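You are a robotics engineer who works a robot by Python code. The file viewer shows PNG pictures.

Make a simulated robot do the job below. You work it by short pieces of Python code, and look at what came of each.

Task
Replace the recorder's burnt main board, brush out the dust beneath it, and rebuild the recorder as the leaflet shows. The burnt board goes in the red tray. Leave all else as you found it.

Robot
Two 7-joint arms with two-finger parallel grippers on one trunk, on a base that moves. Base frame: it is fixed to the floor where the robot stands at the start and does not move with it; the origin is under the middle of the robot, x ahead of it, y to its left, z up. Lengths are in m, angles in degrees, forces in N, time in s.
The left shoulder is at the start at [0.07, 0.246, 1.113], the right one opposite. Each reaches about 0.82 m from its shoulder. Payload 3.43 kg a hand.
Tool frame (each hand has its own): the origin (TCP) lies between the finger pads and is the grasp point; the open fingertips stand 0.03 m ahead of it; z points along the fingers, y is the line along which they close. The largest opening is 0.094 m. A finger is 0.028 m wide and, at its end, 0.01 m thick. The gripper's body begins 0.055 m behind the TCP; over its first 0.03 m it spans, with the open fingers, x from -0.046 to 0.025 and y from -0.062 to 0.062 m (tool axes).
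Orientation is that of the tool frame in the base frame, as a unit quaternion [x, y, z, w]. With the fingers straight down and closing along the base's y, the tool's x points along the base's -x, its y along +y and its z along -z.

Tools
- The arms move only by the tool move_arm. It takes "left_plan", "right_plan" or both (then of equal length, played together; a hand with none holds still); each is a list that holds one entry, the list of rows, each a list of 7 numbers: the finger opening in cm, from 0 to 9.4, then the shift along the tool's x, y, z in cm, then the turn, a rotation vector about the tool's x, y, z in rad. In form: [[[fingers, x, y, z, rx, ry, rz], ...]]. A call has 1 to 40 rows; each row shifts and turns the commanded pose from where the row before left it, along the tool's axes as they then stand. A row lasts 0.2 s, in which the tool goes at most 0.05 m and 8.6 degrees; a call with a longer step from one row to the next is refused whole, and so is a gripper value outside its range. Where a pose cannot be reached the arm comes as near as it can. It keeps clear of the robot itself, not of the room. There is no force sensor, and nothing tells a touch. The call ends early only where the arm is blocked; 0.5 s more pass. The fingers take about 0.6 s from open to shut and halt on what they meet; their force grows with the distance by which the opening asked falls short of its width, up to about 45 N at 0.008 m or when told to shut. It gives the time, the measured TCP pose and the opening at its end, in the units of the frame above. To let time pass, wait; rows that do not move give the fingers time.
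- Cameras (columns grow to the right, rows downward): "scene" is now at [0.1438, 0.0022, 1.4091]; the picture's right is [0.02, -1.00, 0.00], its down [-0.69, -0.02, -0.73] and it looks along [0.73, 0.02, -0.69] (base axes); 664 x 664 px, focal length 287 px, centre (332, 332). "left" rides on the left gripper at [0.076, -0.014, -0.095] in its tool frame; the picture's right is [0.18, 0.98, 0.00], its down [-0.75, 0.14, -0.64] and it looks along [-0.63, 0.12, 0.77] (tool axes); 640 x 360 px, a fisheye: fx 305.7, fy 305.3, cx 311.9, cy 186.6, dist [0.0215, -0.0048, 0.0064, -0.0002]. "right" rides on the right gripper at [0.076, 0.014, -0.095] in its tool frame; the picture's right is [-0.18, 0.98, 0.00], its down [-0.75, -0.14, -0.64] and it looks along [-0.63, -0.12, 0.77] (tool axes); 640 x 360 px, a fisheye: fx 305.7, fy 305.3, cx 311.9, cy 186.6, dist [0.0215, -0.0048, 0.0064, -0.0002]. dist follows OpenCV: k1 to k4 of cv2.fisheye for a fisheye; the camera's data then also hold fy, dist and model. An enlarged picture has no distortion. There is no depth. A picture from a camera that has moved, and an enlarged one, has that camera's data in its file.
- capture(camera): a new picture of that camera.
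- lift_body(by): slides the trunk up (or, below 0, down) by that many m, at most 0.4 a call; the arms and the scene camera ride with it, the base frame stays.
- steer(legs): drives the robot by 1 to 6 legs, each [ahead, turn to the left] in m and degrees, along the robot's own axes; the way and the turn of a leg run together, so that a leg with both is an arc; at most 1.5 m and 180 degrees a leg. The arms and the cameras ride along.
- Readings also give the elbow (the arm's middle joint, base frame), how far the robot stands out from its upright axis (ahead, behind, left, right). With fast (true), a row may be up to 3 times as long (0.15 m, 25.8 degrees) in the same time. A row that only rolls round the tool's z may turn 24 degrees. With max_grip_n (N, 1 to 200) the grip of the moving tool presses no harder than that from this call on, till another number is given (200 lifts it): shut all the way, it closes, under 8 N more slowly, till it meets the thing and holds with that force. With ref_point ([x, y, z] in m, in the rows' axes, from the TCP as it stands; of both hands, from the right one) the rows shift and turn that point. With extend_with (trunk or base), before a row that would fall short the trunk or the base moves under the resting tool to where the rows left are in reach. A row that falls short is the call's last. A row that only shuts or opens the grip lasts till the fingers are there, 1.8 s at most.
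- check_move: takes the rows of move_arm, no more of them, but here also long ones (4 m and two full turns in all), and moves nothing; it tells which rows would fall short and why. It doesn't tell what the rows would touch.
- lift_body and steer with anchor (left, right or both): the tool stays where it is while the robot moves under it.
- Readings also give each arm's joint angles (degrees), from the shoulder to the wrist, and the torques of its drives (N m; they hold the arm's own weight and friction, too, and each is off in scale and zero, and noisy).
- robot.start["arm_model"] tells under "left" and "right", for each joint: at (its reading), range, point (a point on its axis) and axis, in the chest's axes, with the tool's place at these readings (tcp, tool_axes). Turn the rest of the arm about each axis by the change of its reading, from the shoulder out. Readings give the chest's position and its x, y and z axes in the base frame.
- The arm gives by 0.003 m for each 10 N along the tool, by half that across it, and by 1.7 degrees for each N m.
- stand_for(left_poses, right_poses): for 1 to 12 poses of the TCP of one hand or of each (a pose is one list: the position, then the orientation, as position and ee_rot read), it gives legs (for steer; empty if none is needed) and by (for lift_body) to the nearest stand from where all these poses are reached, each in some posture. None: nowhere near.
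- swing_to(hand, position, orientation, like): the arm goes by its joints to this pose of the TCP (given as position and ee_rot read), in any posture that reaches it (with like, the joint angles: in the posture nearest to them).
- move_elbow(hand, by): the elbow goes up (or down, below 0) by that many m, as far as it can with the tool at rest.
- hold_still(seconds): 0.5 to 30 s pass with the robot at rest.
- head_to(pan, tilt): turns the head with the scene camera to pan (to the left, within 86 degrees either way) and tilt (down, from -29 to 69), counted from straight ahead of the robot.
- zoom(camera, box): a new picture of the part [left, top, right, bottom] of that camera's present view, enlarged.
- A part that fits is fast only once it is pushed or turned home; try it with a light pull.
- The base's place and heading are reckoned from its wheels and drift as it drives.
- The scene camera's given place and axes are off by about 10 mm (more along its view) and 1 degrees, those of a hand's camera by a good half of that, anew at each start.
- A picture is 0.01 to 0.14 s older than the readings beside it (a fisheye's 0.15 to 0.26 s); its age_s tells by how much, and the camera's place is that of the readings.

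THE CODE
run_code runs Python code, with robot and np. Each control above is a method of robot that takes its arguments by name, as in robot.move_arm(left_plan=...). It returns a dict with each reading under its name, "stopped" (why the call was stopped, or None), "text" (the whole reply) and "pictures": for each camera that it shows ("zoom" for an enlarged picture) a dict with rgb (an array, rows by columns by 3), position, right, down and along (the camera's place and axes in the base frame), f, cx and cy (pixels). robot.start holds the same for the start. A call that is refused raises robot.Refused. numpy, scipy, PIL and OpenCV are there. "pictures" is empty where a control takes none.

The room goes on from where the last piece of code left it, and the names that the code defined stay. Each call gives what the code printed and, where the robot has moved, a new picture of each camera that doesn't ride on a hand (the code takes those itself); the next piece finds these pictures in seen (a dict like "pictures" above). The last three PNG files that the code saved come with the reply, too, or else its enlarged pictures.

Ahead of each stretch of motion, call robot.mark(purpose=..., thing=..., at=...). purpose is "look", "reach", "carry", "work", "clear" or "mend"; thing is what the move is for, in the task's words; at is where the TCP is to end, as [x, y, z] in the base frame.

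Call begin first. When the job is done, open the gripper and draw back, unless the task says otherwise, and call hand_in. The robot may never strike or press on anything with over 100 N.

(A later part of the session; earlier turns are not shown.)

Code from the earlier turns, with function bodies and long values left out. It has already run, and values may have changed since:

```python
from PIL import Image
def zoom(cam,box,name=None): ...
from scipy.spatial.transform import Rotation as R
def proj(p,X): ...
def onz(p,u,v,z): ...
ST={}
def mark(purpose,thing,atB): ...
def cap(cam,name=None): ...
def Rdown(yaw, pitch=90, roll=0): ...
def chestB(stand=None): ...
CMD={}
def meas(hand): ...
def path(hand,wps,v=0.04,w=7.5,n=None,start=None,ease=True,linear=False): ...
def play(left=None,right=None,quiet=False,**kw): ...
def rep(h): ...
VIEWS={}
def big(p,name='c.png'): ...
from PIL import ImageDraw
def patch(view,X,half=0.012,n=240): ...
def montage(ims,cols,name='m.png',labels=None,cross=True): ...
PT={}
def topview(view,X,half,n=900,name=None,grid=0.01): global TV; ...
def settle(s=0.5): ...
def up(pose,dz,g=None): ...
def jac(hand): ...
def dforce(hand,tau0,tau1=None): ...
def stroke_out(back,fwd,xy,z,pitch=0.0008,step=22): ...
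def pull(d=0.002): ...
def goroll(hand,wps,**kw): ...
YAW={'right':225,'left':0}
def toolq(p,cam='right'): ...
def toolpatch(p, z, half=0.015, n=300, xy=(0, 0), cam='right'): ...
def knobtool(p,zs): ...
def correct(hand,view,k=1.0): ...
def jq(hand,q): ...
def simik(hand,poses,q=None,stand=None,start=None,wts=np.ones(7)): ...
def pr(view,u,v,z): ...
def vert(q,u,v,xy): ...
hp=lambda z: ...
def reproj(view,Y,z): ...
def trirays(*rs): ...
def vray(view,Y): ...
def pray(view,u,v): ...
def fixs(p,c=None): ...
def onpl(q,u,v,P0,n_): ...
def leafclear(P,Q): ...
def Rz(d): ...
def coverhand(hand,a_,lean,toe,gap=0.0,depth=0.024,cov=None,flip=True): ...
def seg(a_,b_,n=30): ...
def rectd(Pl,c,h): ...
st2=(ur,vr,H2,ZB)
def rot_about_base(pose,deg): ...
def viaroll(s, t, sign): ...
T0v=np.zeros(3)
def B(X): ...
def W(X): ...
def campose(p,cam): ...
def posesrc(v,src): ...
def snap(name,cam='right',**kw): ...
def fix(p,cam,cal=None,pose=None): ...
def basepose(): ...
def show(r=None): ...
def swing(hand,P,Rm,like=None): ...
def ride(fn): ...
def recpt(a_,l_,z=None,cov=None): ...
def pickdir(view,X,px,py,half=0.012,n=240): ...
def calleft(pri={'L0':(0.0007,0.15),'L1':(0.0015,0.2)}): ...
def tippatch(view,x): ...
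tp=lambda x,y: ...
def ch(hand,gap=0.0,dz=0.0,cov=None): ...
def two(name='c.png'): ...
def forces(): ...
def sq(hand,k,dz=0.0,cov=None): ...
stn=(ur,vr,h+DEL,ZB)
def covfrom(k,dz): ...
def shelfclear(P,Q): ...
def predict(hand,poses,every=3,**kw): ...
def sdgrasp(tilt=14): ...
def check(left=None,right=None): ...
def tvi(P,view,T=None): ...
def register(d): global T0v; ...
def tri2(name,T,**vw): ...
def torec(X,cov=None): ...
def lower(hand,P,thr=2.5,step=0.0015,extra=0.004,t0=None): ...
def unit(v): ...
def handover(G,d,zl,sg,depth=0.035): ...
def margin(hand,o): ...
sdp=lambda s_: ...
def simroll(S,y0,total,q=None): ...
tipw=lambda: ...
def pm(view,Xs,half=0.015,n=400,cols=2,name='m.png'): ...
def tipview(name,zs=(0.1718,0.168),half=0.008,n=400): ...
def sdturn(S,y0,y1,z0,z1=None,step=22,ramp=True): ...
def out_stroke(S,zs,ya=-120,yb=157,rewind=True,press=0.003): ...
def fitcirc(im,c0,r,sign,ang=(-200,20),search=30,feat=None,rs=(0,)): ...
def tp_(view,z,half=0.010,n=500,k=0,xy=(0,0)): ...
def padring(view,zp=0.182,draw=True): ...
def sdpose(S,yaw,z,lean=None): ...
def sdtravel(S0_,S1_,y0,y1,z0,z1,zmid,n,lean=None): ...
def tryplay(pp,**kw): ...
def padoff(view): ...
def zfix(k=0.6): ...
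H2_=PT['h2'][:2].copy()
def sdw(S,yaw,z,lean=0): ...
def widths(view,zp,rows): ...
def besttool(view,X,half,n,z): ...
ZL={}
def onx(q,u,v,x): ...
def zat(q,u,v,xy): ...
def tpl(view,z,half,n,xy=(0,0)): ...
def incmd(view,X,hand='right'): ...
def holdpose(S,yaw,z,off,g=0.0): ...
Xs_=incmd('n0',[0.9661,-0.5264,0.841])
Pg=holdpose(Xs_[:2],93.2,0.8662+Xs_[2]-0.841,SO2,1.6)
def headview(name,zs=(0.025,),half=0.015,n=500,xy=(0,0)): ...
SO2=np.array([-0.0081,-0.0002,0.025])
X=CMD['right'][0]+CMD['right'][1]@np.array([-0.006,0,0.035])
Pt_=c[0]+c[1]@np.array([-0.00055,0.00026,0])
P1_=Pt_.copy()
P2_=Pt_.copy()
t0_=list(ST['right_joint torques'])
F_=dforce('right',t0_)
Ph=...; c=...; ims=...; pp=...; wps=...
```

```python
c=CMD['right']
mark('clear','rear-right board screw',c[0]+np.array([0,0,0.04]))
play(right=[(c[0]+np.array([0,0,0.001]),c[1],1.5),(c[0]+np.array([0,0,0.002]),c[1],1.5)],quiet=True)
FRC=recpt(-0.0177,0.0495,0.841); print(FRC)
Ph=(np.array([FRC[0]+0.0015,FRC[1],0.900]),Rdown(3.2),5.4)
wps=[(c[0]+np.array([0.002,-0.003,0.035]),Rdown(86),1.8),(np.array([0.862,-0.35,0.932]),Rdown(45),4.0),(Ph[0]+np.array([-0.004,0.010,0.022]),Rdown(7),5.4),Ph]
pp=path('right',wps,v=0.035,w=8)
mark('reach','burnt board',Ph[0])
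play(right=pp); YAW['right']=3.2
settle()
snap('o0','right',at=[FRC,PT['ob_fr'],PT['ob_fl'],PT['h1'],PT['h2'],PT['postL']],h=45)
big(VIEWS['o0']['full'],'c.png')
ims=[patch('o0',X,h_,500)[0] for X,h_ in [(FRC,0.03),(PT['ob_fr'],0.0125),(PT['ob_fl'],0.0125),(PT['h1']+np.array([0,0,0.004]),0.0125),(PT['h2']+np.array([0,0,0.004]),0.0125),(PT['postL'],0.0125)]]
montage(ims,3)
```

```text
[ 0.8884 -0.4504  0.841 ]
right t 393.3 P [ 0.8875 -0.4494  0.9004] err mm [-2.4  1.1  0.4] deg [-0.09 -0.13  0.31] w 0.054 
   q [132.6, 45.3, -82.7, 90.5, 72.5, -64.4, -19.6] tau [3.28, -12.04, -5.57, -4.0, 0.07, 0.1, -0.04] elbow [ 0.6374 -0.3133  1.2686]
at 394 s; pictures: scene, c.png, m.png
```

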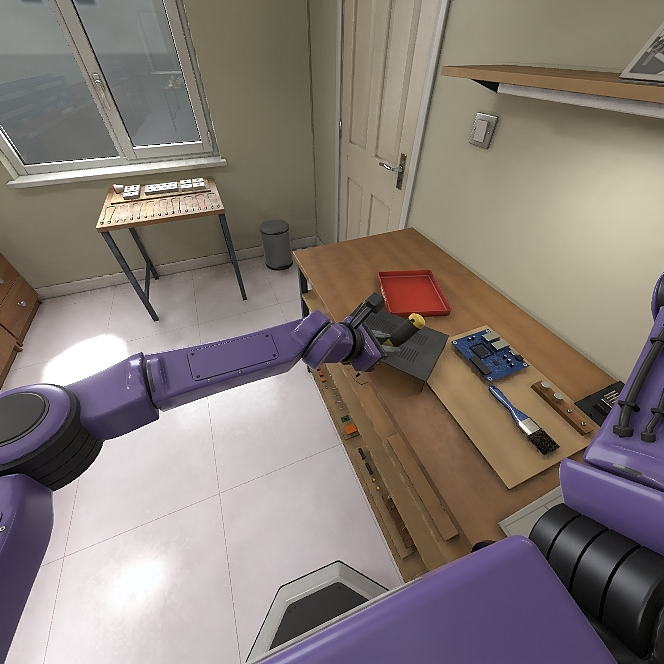

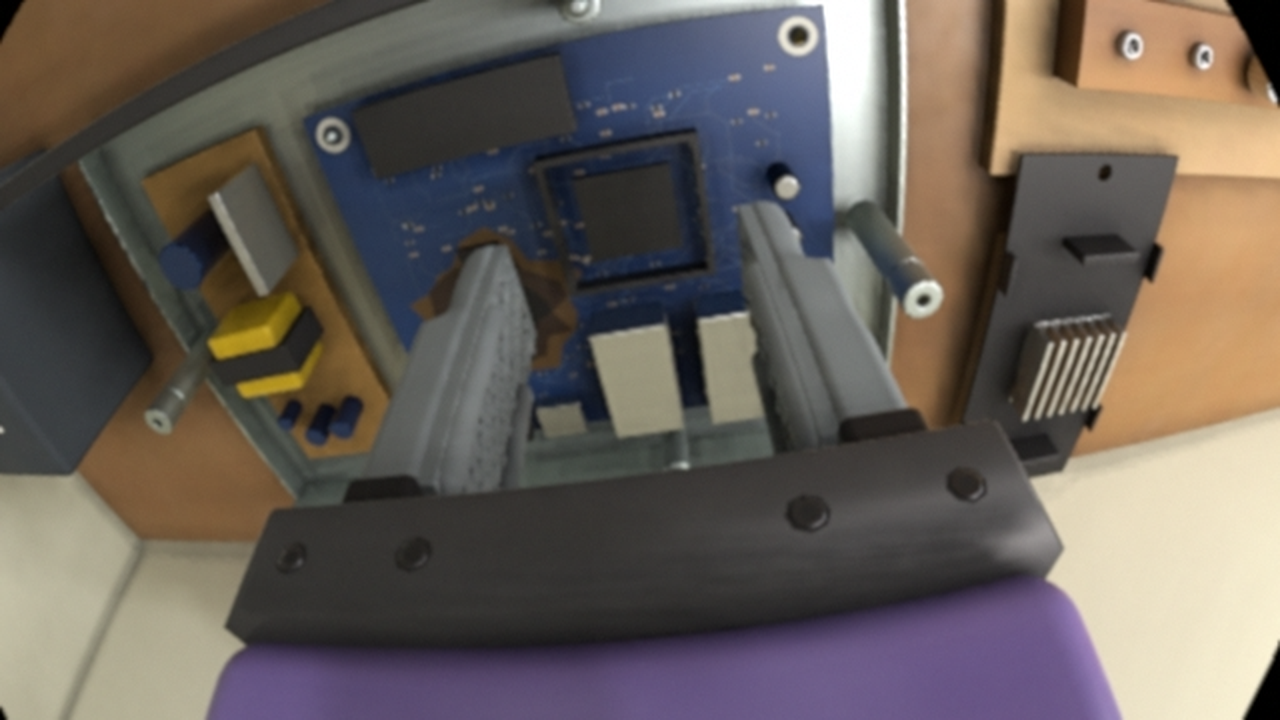

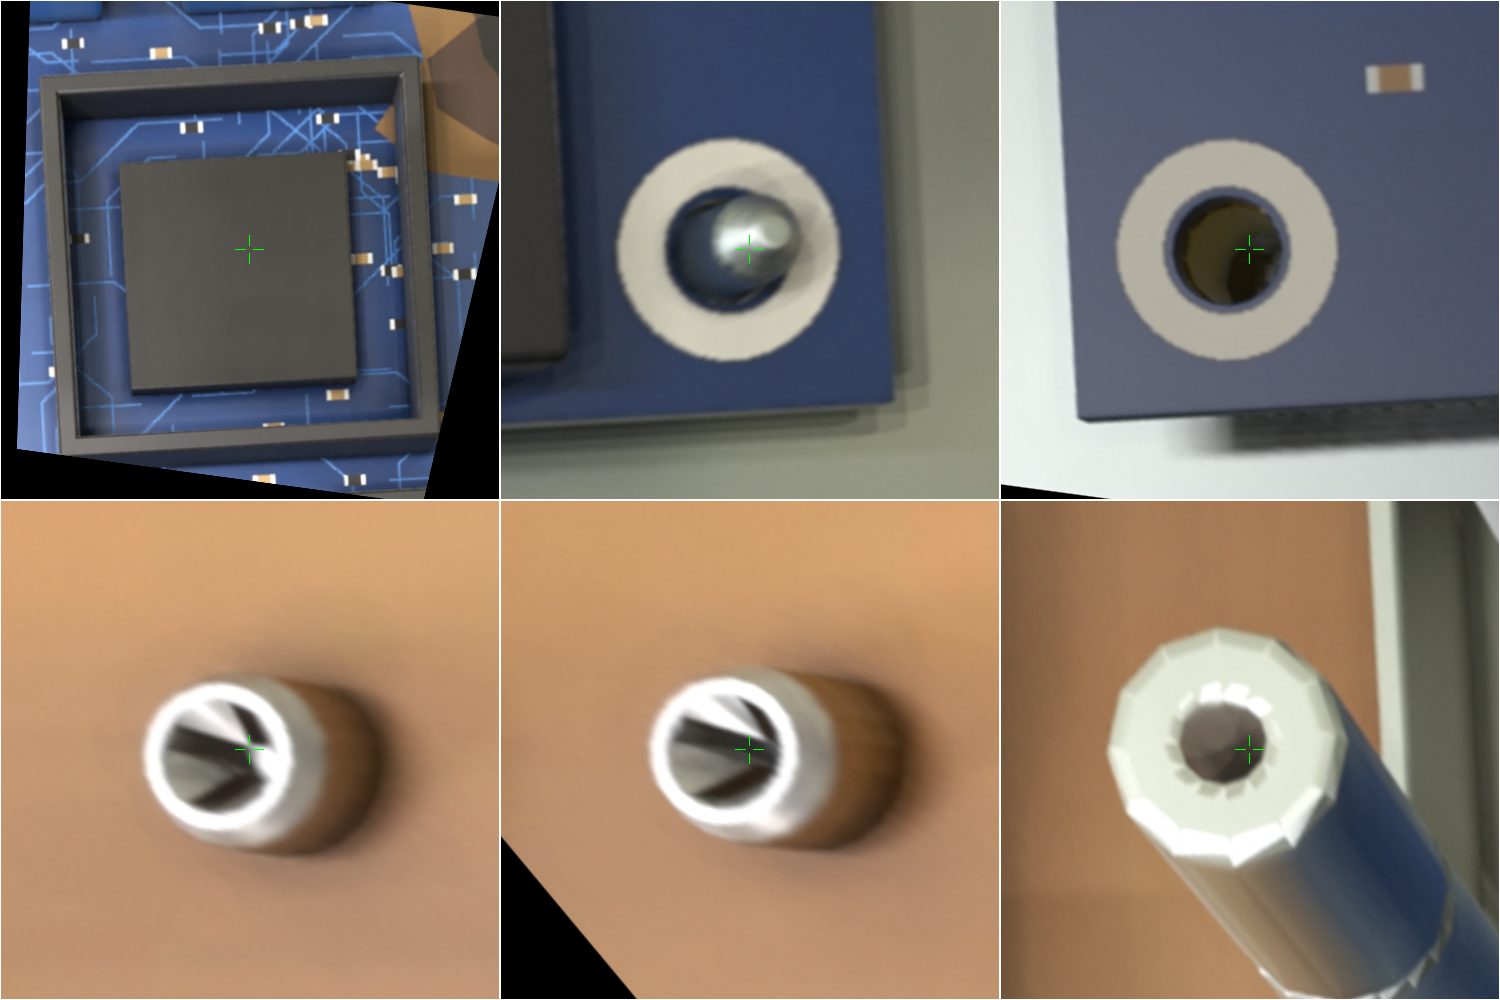

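```python
Xs_=incmd('o0',[0.8879,-0.4491,0.841]); print(Xs_)
yv=np.degrees(np.arctan2(-VIEWS['o0']['full']['_pose'][1][1,0],-VIEWS['o0']['full']['_pose'][1][0,0])); print(yv)
yb_=3.2+(3.0-yv)
Pg=(np.array([Xs_[0],Xs_[1],0.8667+Xs_[2]-0.841]),Rdown(yb_),5.3)
pp=path('right',[up(Pg,0.014),Pg],v=0.015)
t0_=list(ST['right_joint torques'])
play(right=pp+[(Pg[0],Pg[1],0.0)],max_grip_n=30)
settle(); print(dforce('right',t0_))
BRD=dict(P=Pg[0].copy(),R=Pg[1].copy(),meas=meas('right')[:2])
snap('o1','right',at=[FRC,PT['ob_fr'],PT['ob_fl'],PT['pin_f'],PT['postL']],h=45)
big(VIEWS['o1']['full'],'c.png')
pm('o1',[PT['ob_fr'],PT['ob_fl'],PT['pin_f'],PT['postL']],0.0125,500)
```

```text
[ 0.8903 -0.45    0.84  ]
2.9009377388998936
right t 395.9 P [ 0.8897 -0.4504  0.8662] err mm [-0.6 -0.3  0.5] deg [-0.15  0.2  -0.18] w 0.0454 
   q [130.7, 49.2, -78.3, 88.5, 71.5, -60.2, -21.3] tau [2.58, -11.71, -5.41, -4.29, -0.02, -0.03, 0.01] elbow [ 0.6515 -0.3204  1.2538]
[ 0.1651 -0.4097 -0.3197]
at 396 s; pictures: scene, c.png, m.png
```

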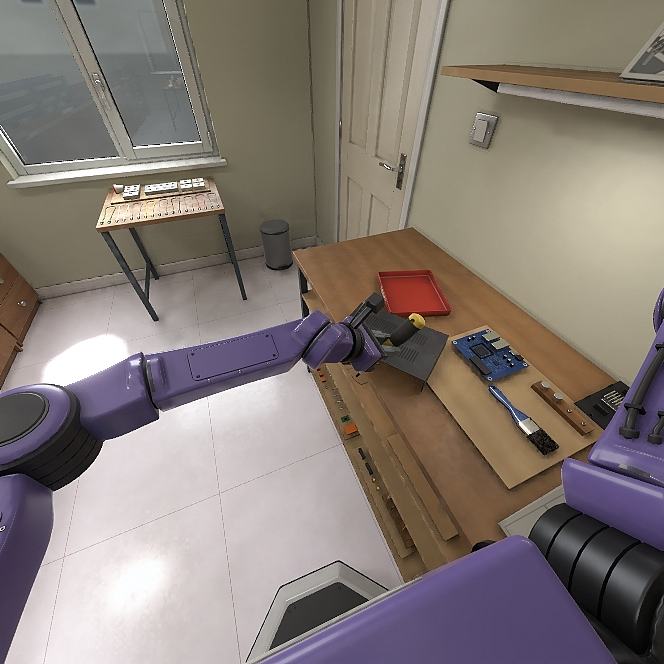

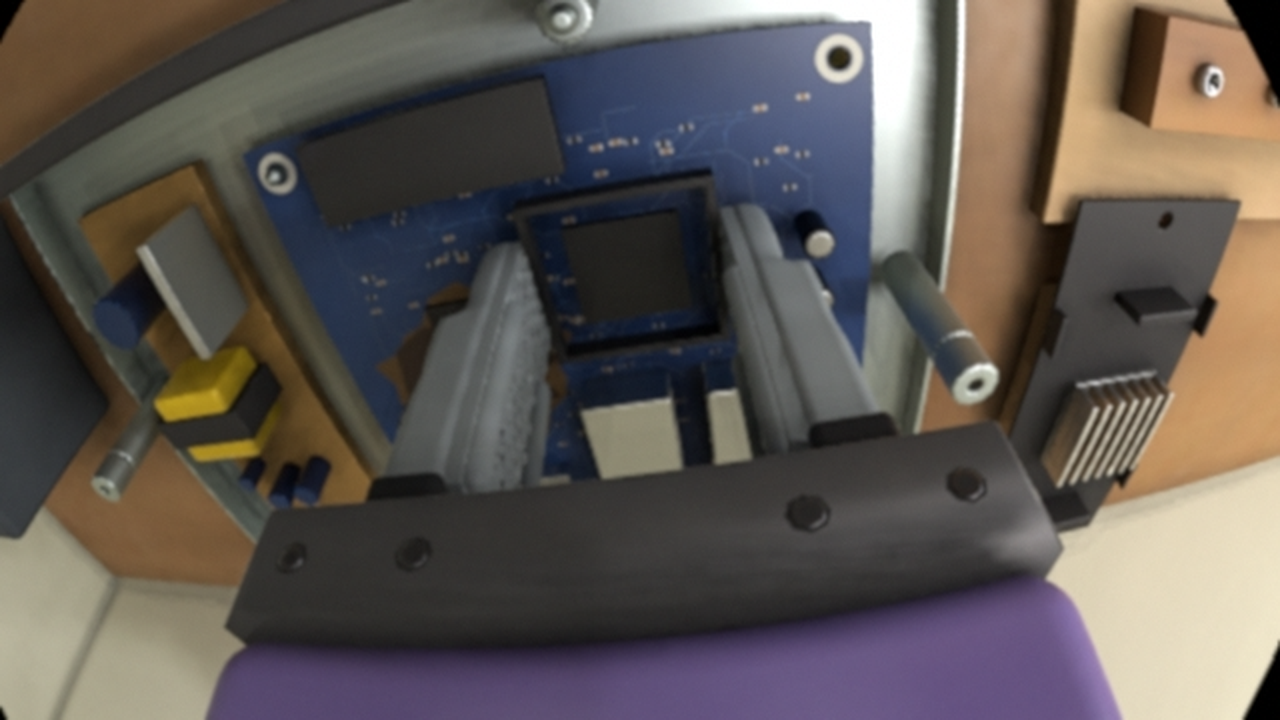

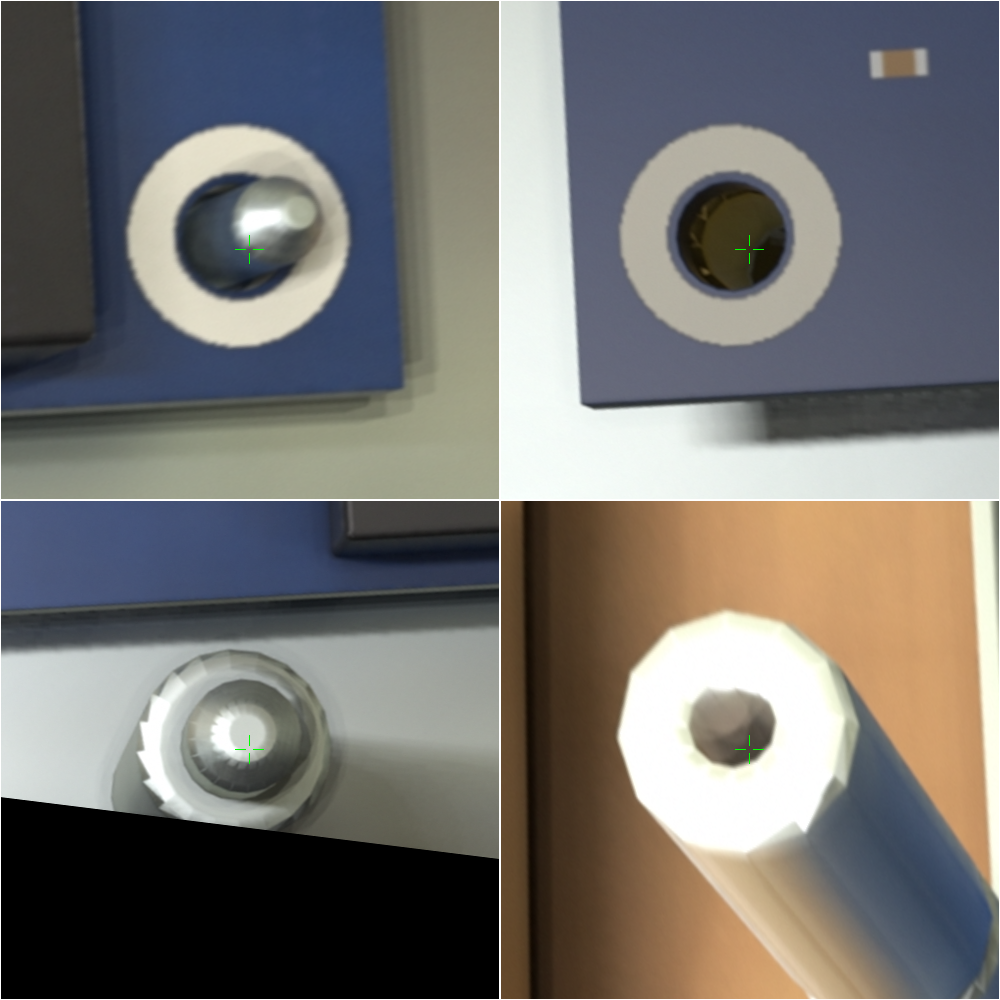

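```python
t0_=list(ST['right_joint torques'])
mark('carry','burnt board',[0.745,0.275,0.86])
c=CMD['right']
play(right=path('right',[(c[0]+np.array([0,0,0.012]),None,None)],n=4))
settle(); print(dforce('right',t0_))
snap('o2','right',at=[FRC,PT['ob_fr']+np.array([0,0,0.008]),PT['ob_fl']+np.array([0,0,0.008]),PT['pin_f'],PT['postL']],h=45)
big(VIEWS['o2']['full'],'c.png')
dz_=np.array([0,0,0.012])
pm('o2',[PT['ob_fr']+dz_,PT['ob_fl']+dz_,PT['pin_f'],PT['postL']],0.0125,500)
```

```text
right t 397.8 P [ 0.8896 -0.4502  0.8787] err mm [-0.6 -0.1  1. ] deg [-0.15  0.2  -0.29] w 0.0454 
   q [131.7, 47.8, -79.8, 89.1, 71.5, -61.6, -20.7] tau [3.23, -12.03, -5.77, -4.07, 0.03, 0.04, 0.02] elbow [ 0.6487 -0.3175  1.2613]
[ 0.3985  0.1288 -0.6162]
at 398 s; pictures: scene, c.png, m.png
```

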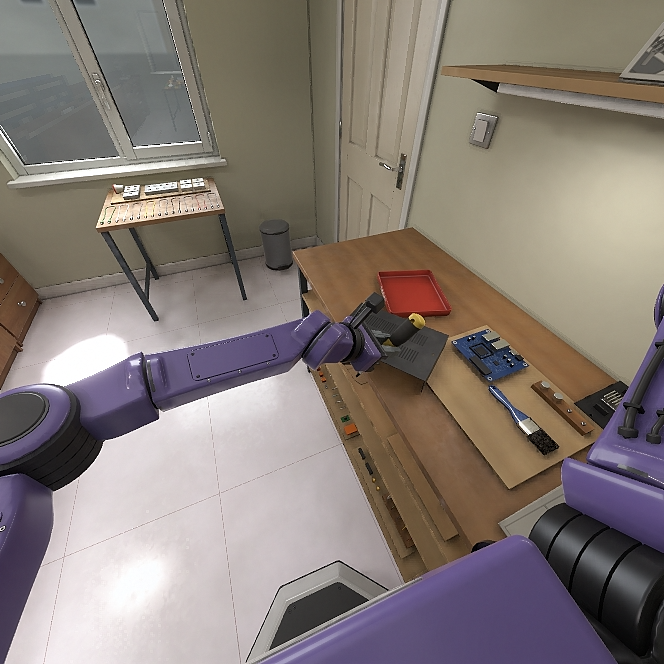

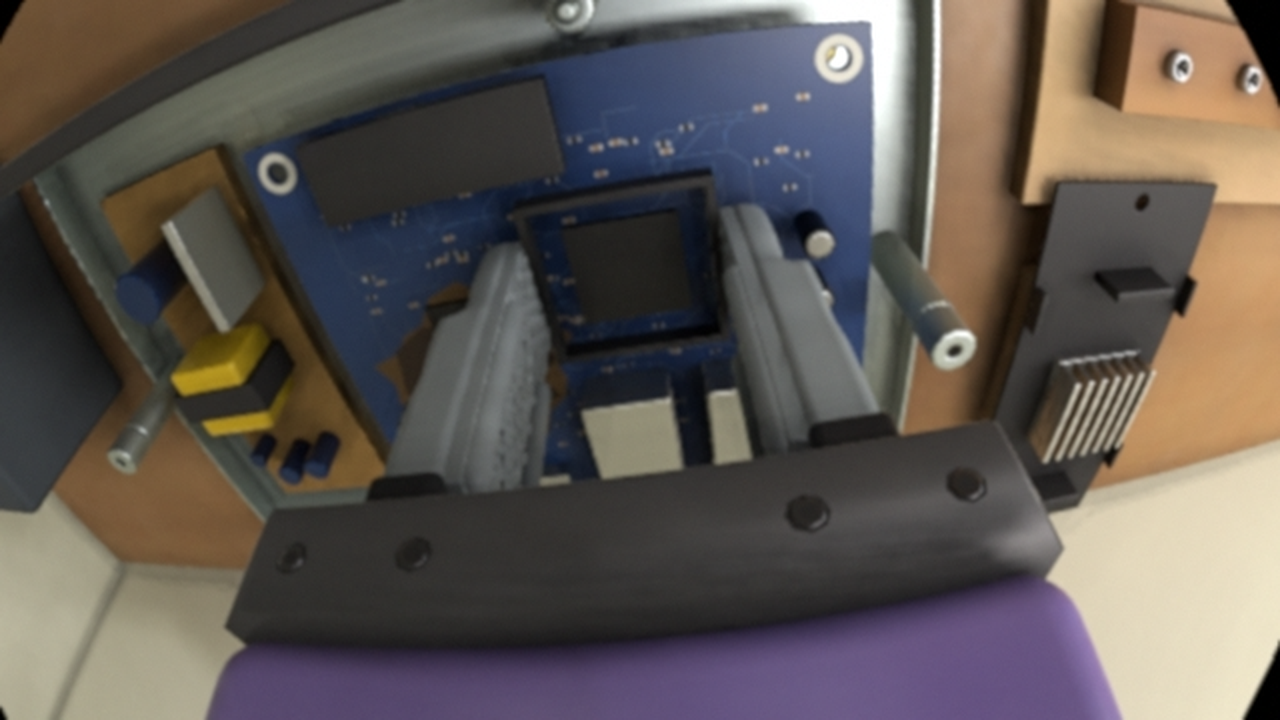

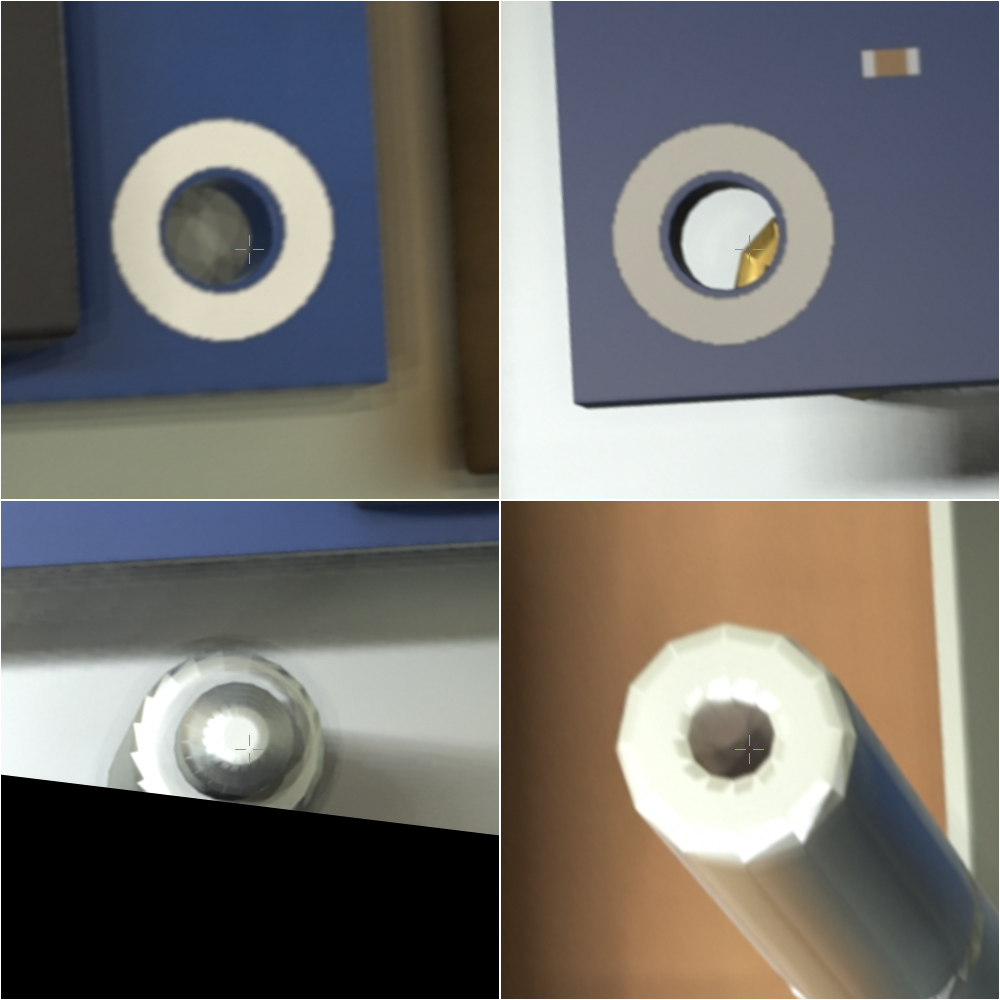

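```python
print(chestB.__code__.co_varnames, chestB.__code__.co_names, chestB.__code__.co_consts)
print(st2, stn)
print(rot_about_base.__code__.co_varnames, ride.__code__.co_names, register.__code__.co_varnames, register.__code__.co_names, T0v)
ps=cap('scene'); qs=fixs(ps)
im=Image.fromarray(ps['rgb']).resize((1328,1328),Image.BICUBIC); d=ImageDraw.Draw(im)
def dot(X,col=(0,255,0),r=3):
    uv=np.array(proj(qs,np.array(X))).ravel()*2+0.5; d.ellipse([uv[0]-r,uv[1]-r,uv[0]+r,uv[1]+r],fill=col)
for X in [(0.617,0.204),(0.806,0.137),(0.871,0.355),(0.684,0.422)]: dot([X[0],X[1],0.84])
for v_ in np.arange(-0.4,0.8,0.05):
    dot([0.45,v_,0.8215],(255,255,0),2); dot([0.45,v_,0.0],(0,255,255),2); dot([0.45,v_,0.2],(255,0,255),2)
im.crop((500,450,1200,1328)).resize((1050,1317)).save('a.png')
print([k for k in ST.keys()])
```

```text
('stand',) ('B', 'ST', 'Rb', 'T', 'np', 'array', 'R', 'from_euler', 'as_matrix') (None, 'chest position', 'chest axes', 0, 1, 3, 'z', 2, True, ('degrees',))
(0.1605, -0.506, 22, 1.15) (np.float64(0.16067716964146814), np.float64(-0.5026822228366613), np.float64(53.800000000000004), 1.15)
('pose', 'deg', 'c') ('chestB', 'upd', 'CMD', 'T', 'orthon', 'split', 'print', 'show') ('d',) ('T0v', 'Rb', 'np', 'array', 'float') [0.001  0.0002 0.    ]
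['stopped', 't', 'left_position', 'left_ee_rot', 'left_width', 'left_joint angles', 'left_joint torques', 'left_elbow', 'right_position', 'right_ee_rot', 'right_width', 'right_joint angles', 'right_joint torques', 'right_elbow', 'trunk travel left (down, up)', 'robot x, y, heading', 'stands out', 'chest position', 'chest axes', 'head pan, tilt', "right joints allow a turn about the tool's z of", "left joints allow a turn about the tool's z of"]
at 398 s; pictures: a.png
```

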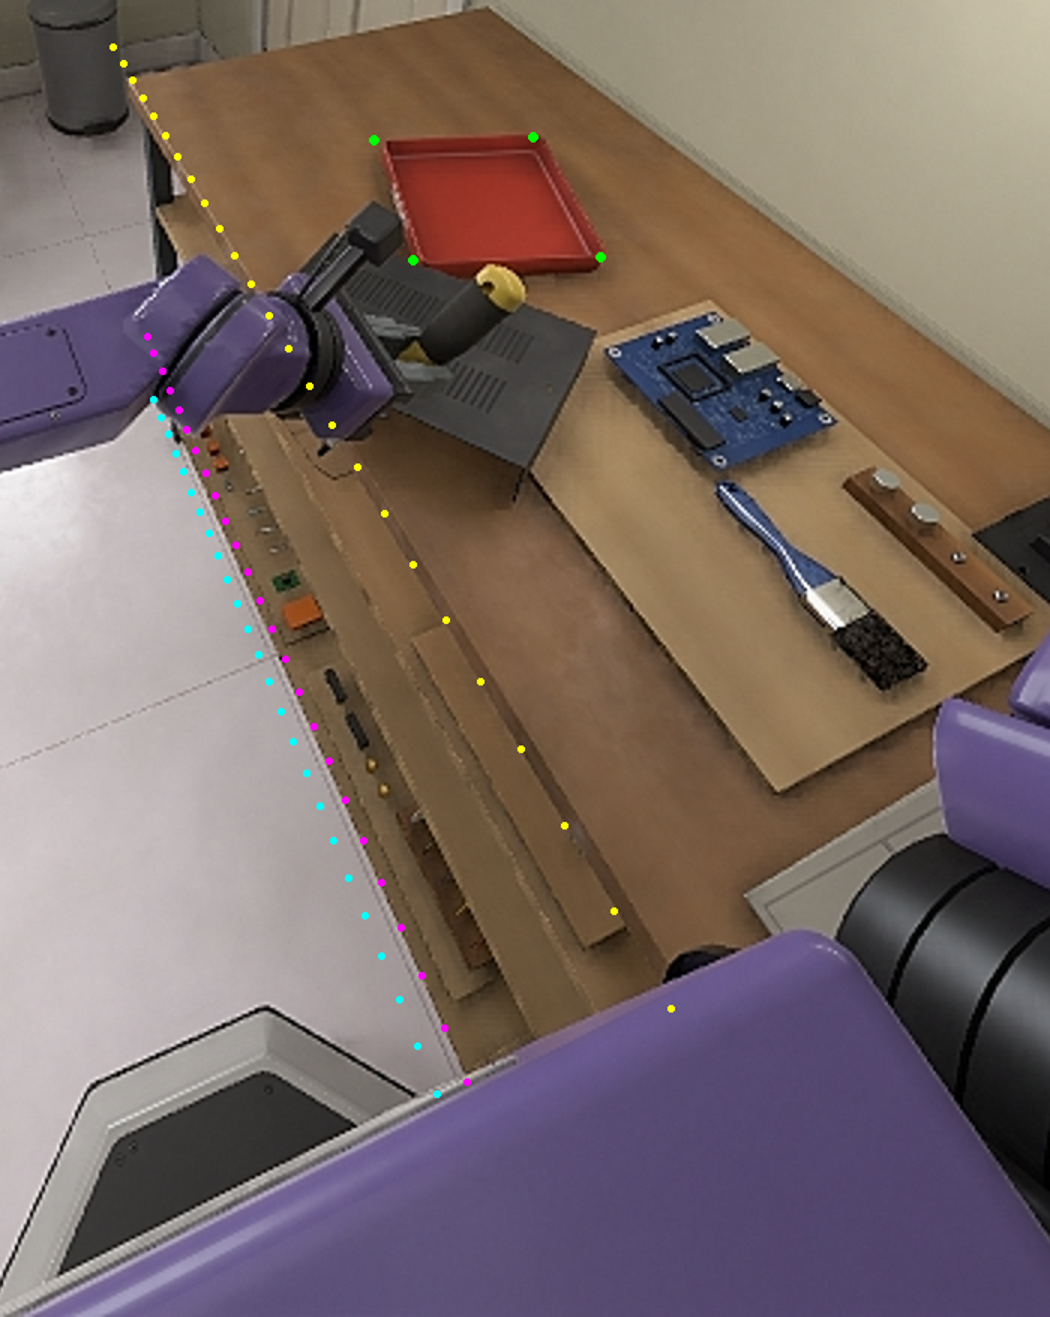

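```python
bp,hd=basepose()
D_,TH_=0.22,8.0
def arcend(bp,hd,d,th):
    t=np.radians(th); ch_=d*(np.sin(t/2)/(t/2) if abs(t)>1e-6 else 1)
    a=np.radians(hd+th/2); return bp+ch_*np.array([np.cos(a),np.sin(a),0]),hd+th
bp2,hd2=arcend(bp,hd,D_,TH_); print(bp2,hd2)
PTR=np.array([0.738,0.283,0.925])
Ppre=bp+R.from_euler('z',-TH_,degrees=True).as_matrix()@(PTR-bp2); print(Ppre)
c=CMD['right']
wps=[(np.array([c[0][0],c[0][1],0.915]),c[1],0.0),(np.array([c[0][0]-0.004,c[0][1]+0.03,0.938]),c[1],0.0),(np.array([0.858,-0.24,0.94]),Rdown(-10),0.0),(Ppre,Rdown(-18-TH_),0.0)]
pp=path('right',wps,v=0.032)
for P,Rm,g in pp[:6]: print(np.round(P,4))
o=predict('right',pp+[up(pp[-1],-0.068)],4)
check(right=pp+[up(pp[-1],-0.035),up(pp[-1],-0.07)])
```

```text
[ 0.1523 -0.2826  0.    ] 96.1
[ 0.8191 -0.0237  0.925 ]
[ 0.8903 -0.45    0.8956]
[ 0.8898 -0.4462  0.9234]
[ 0.8857 -0.4163  0.9381]
[ 0.8815 -0.3873  0.9388]
[ 0.8768 -0.3563  0.9394]
[ 0.8717 -0.3239  0.9397]
0 [133.  46. -82.  89.  72. -64. -20.] elbow [ 0.642 -0.315  1.266] wrist [ 0.89  -0.45   1.086] leaf 0.12 shelf 0.202 err 0.0
4 [130.  33. -77.  92.  71. -68.  -1.] elbow [ 0.595 -0.27   1.29 ] wrist [ 0.877 -0.356  1.129] leaf 0.141 shelf 0.188 err 0.0
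8 [123.  23. -67.  86.  71. -71.  26.] elbow [ 0.555 -0.227  1.279] wrist [ 0.856 -0.227  1.13 ] leaf 0.182 shelf 0.204 err 0.0
12 [115.  20. -59.  70.  72. -77.  56.] elbow [ 0.537 -0.2    1.246] wrist [ 0.834 -0.102  1.123] leaf 0.239 shelf 0.223 err 0.0
16 [ 99.  24. -50.  48.  74. -78.  76.] elbow [ 0.554 -0.191  1.168] wrist [ 0.819 -0.024  1.047] leaf 0.222 shelf 0.297 err 0.0
every row is in reach
at 398 s; pictures: scene
```

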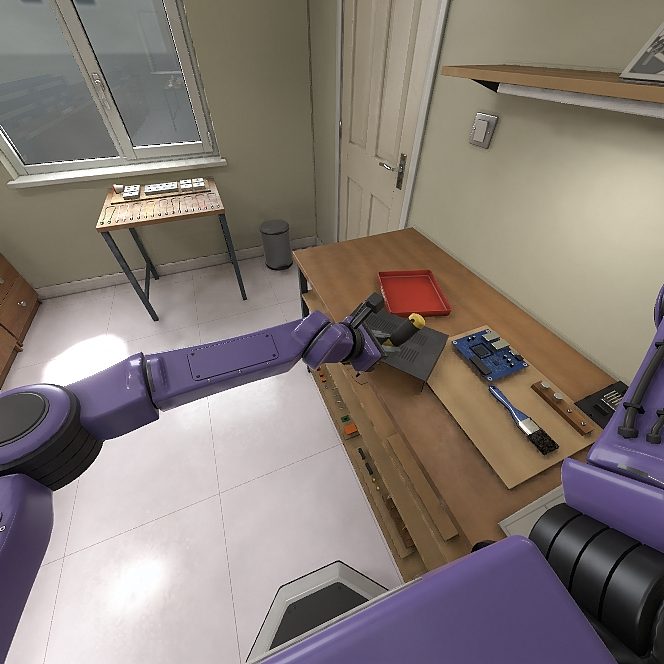

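```python
wps[0]=(np.array([c[0][0],c[0][1],0.926]),c[1],0.0); wps[1]=(np.array([c[0][0]-0.004,c[0][1]+0.035,0.942]),c[1],0.0)
pp=path('right',wps,v=0.03)
play(right=pp)
settle()
t=zoom('left',[545,0,600,40]); t['_pose']=meas('left')[:2]; ZL['dust0']=t; Image.fromarray(t['rgb']).resize((1000,int(1000*t['rgb'].shape[0]/t['rgb'].shape[1]))).save('a.png')
STAND0=(bp.copy(),hd)
ride(lambda: robot.steer(legs=[[D_,TH_]]))
print(basepose()); rep('right'); rep('left')
settle()
snap('p0','right',tiles=False) if False else None
two('c.png')
```

```text
right t 402.3 P [ 0.8176 -0.0231  0.9251] err mm [-1.5  0.6  0.1] deg [-0.1   0.24 -0.12] w 0.0454 
   q [107.8, 21.0, -53.9, 52.8, 72.6, -82.8, 77.2] tau [16.1, -5.32, -4.58, -5.1, 0.13, 0.1, -0.02] elbow [ 0.5422 -0.1925  1.2119]
t 405.3 stopped None | base [ 0.1488 -0.291 ] 96.3 chest [ 0.1504 -0.2891  1.1487]
  left [0.3635 0.2068 1.0071] w 0.0252 q [92.0, -0.8, 82.7, 82.1, 73.1, 33.3, -7.4] elbow [-0.0988  0.0441  1.1554]
  right [0.7341 0.2795 0.9256] w 0.0454 q [107.7, 21.0, -53.9, 52.6, 72.4, -82.8, 77.4] elbow [0.4891 0.0763 1.2115]
(array([ 0.1488, -0.291 ,  0.    ]), np.float64(96.3))
right t 405.3 P [0.7341 0.2795 0.9256] err mm [-2.4  0.8 -0.9] deg [-0.11 -0.11 -0.13] w 0.0454 
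   q [107.7, 21.0, -53.9, 52.6, 72.4, -82.8, 77.4] tau [15.96, -4.63, -4.78, -5.34, 0.0, -0.04, 0.03] elbow [0.4891 0.0763 1.2115]
left t 405.3 P [0.3635 0.2068 1.0071] err mm [0.9 0.8 2. ] deg [ 0.21  0.29 -0.08] w 0.0252 
   q [92.0, -0.8, 82.7, 82.1, 73.1, 33.3, -7.4] tau [17.24, 0.46, 11.33, 0.98, -0.19, -0.72, 0.19] elbow [-0.0988  0.0441  1.1554]
at 406 s; pictures: scene, a.png, c.png
```

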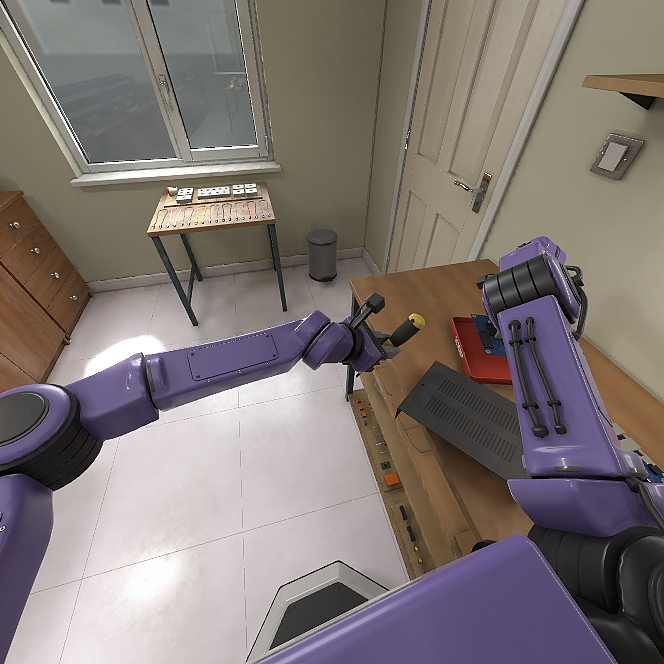

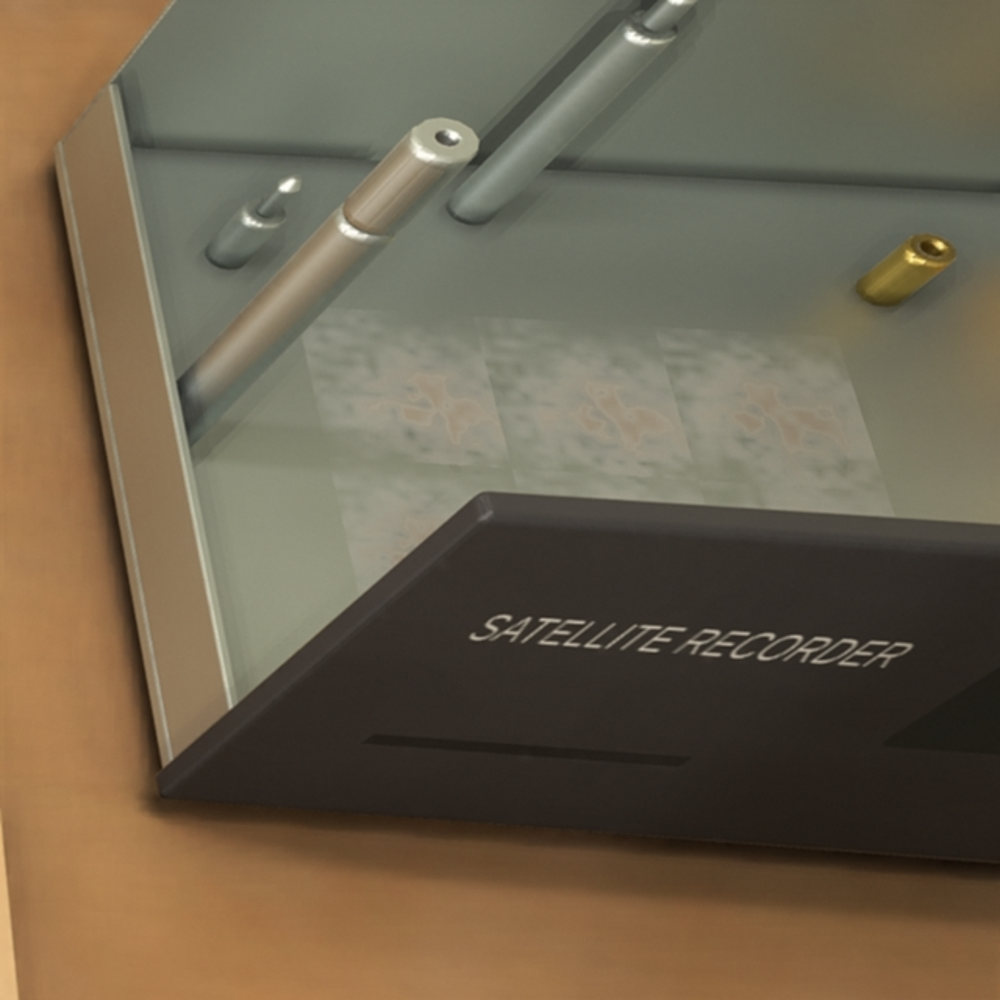

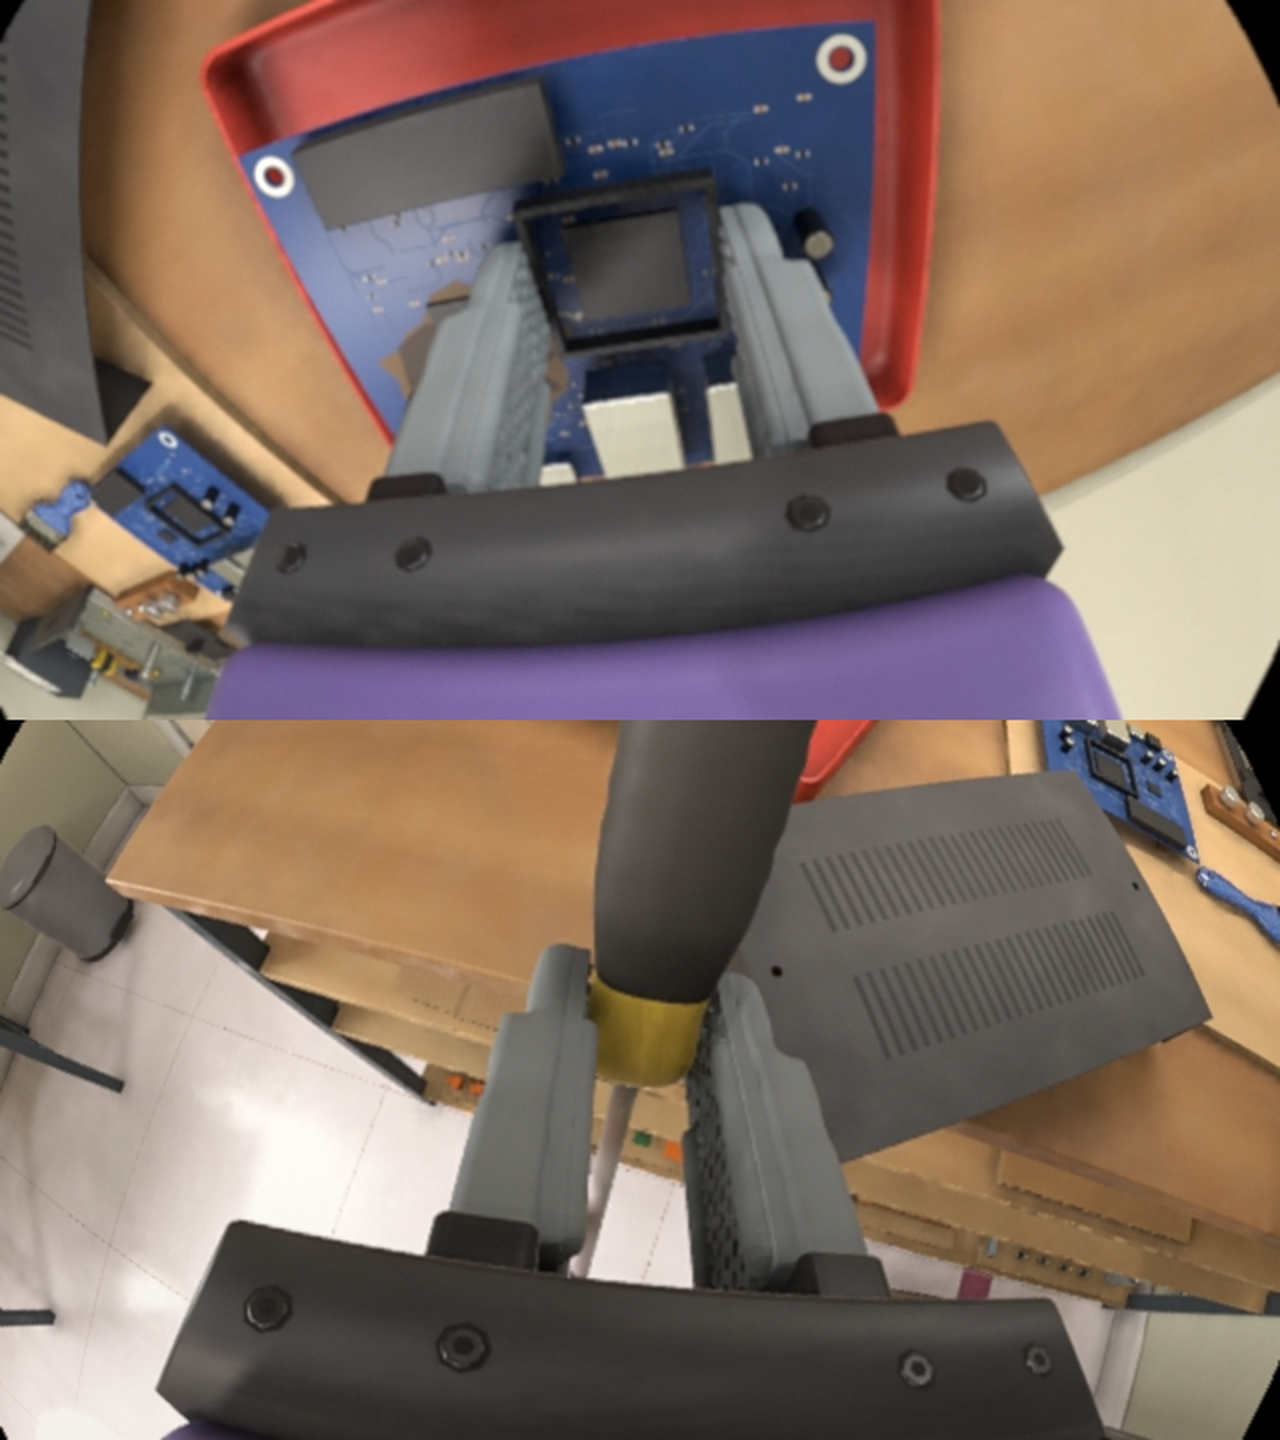

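```python
snap('p0','right',at=[np.array([0.684,0.422,0.84])],h=20)
c=CMD['right']
T=topview('p0',np.array([0.745,0.28,0.84]),0.17,n=900,name='a.png',grid=0.05)
im=Image.open('a.png'); d=ImageDraw.Draw(im)
Pv,Rv=VIEWS['p0']['full']['_pose']
cor=[Pv+Rv@np.array([-(a_+0.0177),l_-0.0495,0.03]) for a_,l_ in [(-0.071,-0.038),(-0.071,0.112),(0.065,0.112),(0.065,-0.038)]]
px=[(450-(X[1]-0.28)/0.17*450,450-(X[0]-0.745)/0.17*450) for X in cor]
d.line(px+[px[0]],fill=(0,255,0),width=2); im.save('a.png')
```

```text
at 406 s; pictures: a.png
```

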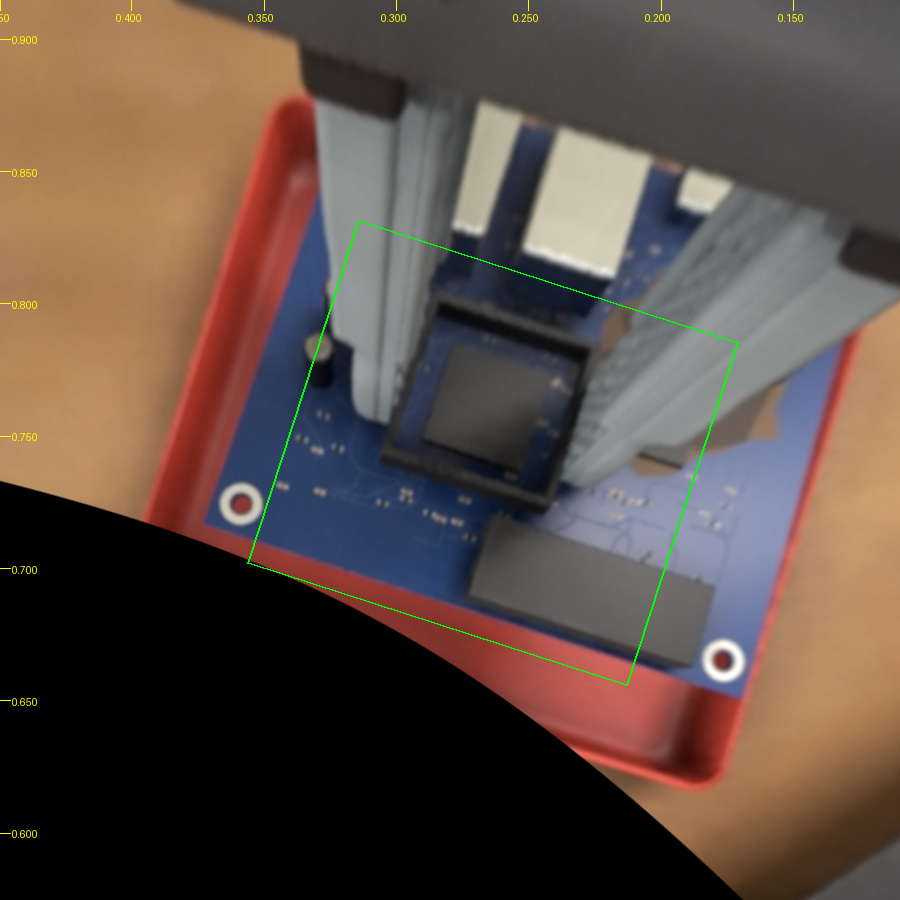

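```python
c=CMD['right']; t0_=list(ST['right_joint torques'])
play(right=path('right',[(np.array([c[0][0]+0.003,c[0][1],0.866]),None,None)],v=0.02),quiet=True)
settle()
lower('right',np.array([c[0][0],c[0][1],0.8605]) if False else np.array([CMD['right'][0][0],CMD['right'][0][1],0.8605]),thr=2.5,step=0.0015,extra=0.007)
```

```text
z cmd 0.8605 read 0.8614 F [ 0.6 -0.3 -4.7]
at 408 s; pictures: scene
```

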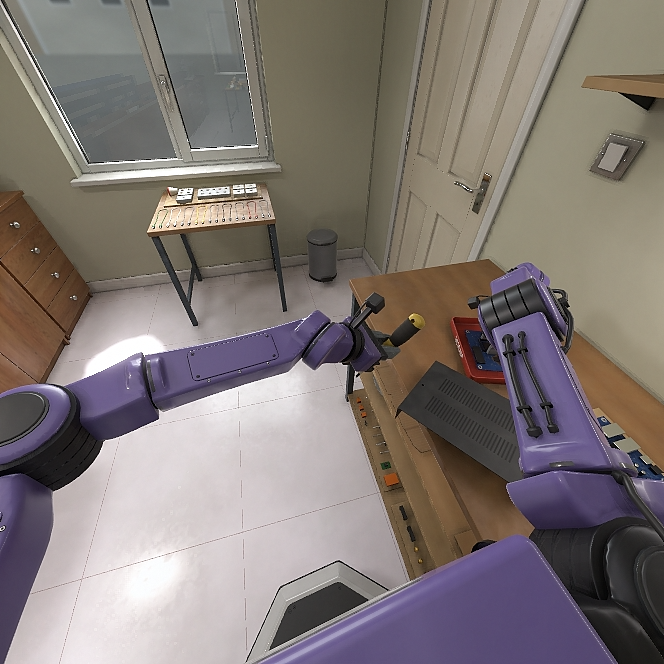

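```python
XBr=np.array([0.722,-0.225,0.835])
good=[]
for nm,V in VIEWS.items():
    if V['cam']=='scene': continue
    try:
        q=fix(V['full'],V['cam']); uv=np.array([np.array(proj(q,np.array([0.722,v_,0.835]))).ravel() for v_ in (-0.137,-0.313)])
        if (uv[:,1]>0).all() and (uv[:,1]<230).all() and (uv[:,0]>0).all() and (uv[:,0]<640).all(): good.append(nm); print(nm,np.round(uv).ravel(),np.round(q['position'],3),len(V['tiles']))
    except Exception as e: pass
zq=fix(ZL['dust0'],'left'); s_=ZL['dust0']['rgb'].shape[1]/1000
for nm,(u_,v_) in dict(bl=(298,308),b1=(478,317),b2=(655,327),br=(835,335),ml=(330,460),m1=(513,469),mr=(880,485),pinbase=(226,250),boss=(882,287),post=(468,205)).items():
    X=np.array(onz(zq,u_*s_,v_*s_,0.824)); print(nm,np.round(X,4),np.round(torec(X),4))
```

```text
a0 [281. 221. 165. 114.] [ 0.543 -0.327  1.081] 21
a3 [ 10.  94. 144. 181.] [ 0.956 -0.328  1.046] 21
a3b [ 10.  97. 145. 183.] [ 0.956 -0.328  1.045] 11
k2 [  4. 140. 151. 222.] [ 0.961 -0.328  1.011] 5
k3 [  4. 140. 151. 222.] [ 0.961 -0.329  1.011] 5
k4 [  4. 141. 150. 222.] [ 0.963 -0.33   1.012] 6
k5 [  5. 142. 151. 221.] [ 0.963 -0.329  1.013] 5
L0 [507. 142. 556. 220.] [0.4   0.082 1.063] 21
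s0L [431.  28. 543.  63.] [ 0.412 -0.049  1.119] 0
t0L [417.  19. 521.  50.] [ 0.363 -0.06   1.153] 1
g5 [203. 229. 305. 176.] [ 0.905 -0.437  1.116] 1
g6 [193. 228. 298. 178.] [ 0.905 -0.436  1.115] 1
g8 [196. 226. 300. 175.] [ 0.906 -0.435  1.118] 1
u0L [432.  29. 544.  64.] [ 0.414 -0.049  1.119] 2
bl [ 0.9472 -0.4065  0.824 ] [0.0436 0.0898 0.824 ]
b1 [ 0.9497 -0.4436  0.824 ] [0.0439 0.0526 0.824 ]
b2 [ 0.9517 -0.4796  0.824 ] [0.0438 0.0166 0.824 ]
br [ 0.9545 -0.5159  0.824 ] [ 0.0444 -0.0198  0.824 ]
ml [ 0.9017 -0.4087  0.824 ] [-0.0019  0.0904  0.824 ]
m1 [ 0.9044 -0.4453  0.824 ] [-0.0013  0.0537  0.824 ]
mr [ 0.9105 -0.5175  0.824 ] [ 0.0004 -0.0188  0.824 ]
pinbase [ 0.9635 -0.393   0.824 ] [0.0607 0.1024 0.824 ]
boss [ 0.9709 -0.5279  0.824 ] [ 0.06   -0.0327  0.824 ]
post [ 0.9852 -0.4457  0.824 ] [0.0793 0.0485 0.824 ]
at 408 s; pictures: none, as the robot has not moved
```

```python
T=topview('a0',XBr,0.10,n=900,name='a.png',grid=0.02)
T=topview('a3',XBr,0.10,n=900,name='b.png',grid=0.02)
T=topview('L0',XBr,0.10,n=900,name='c.png',grid=0.02)
```

```text
at 408 s; pictures: a.png, b.png, c.png
```

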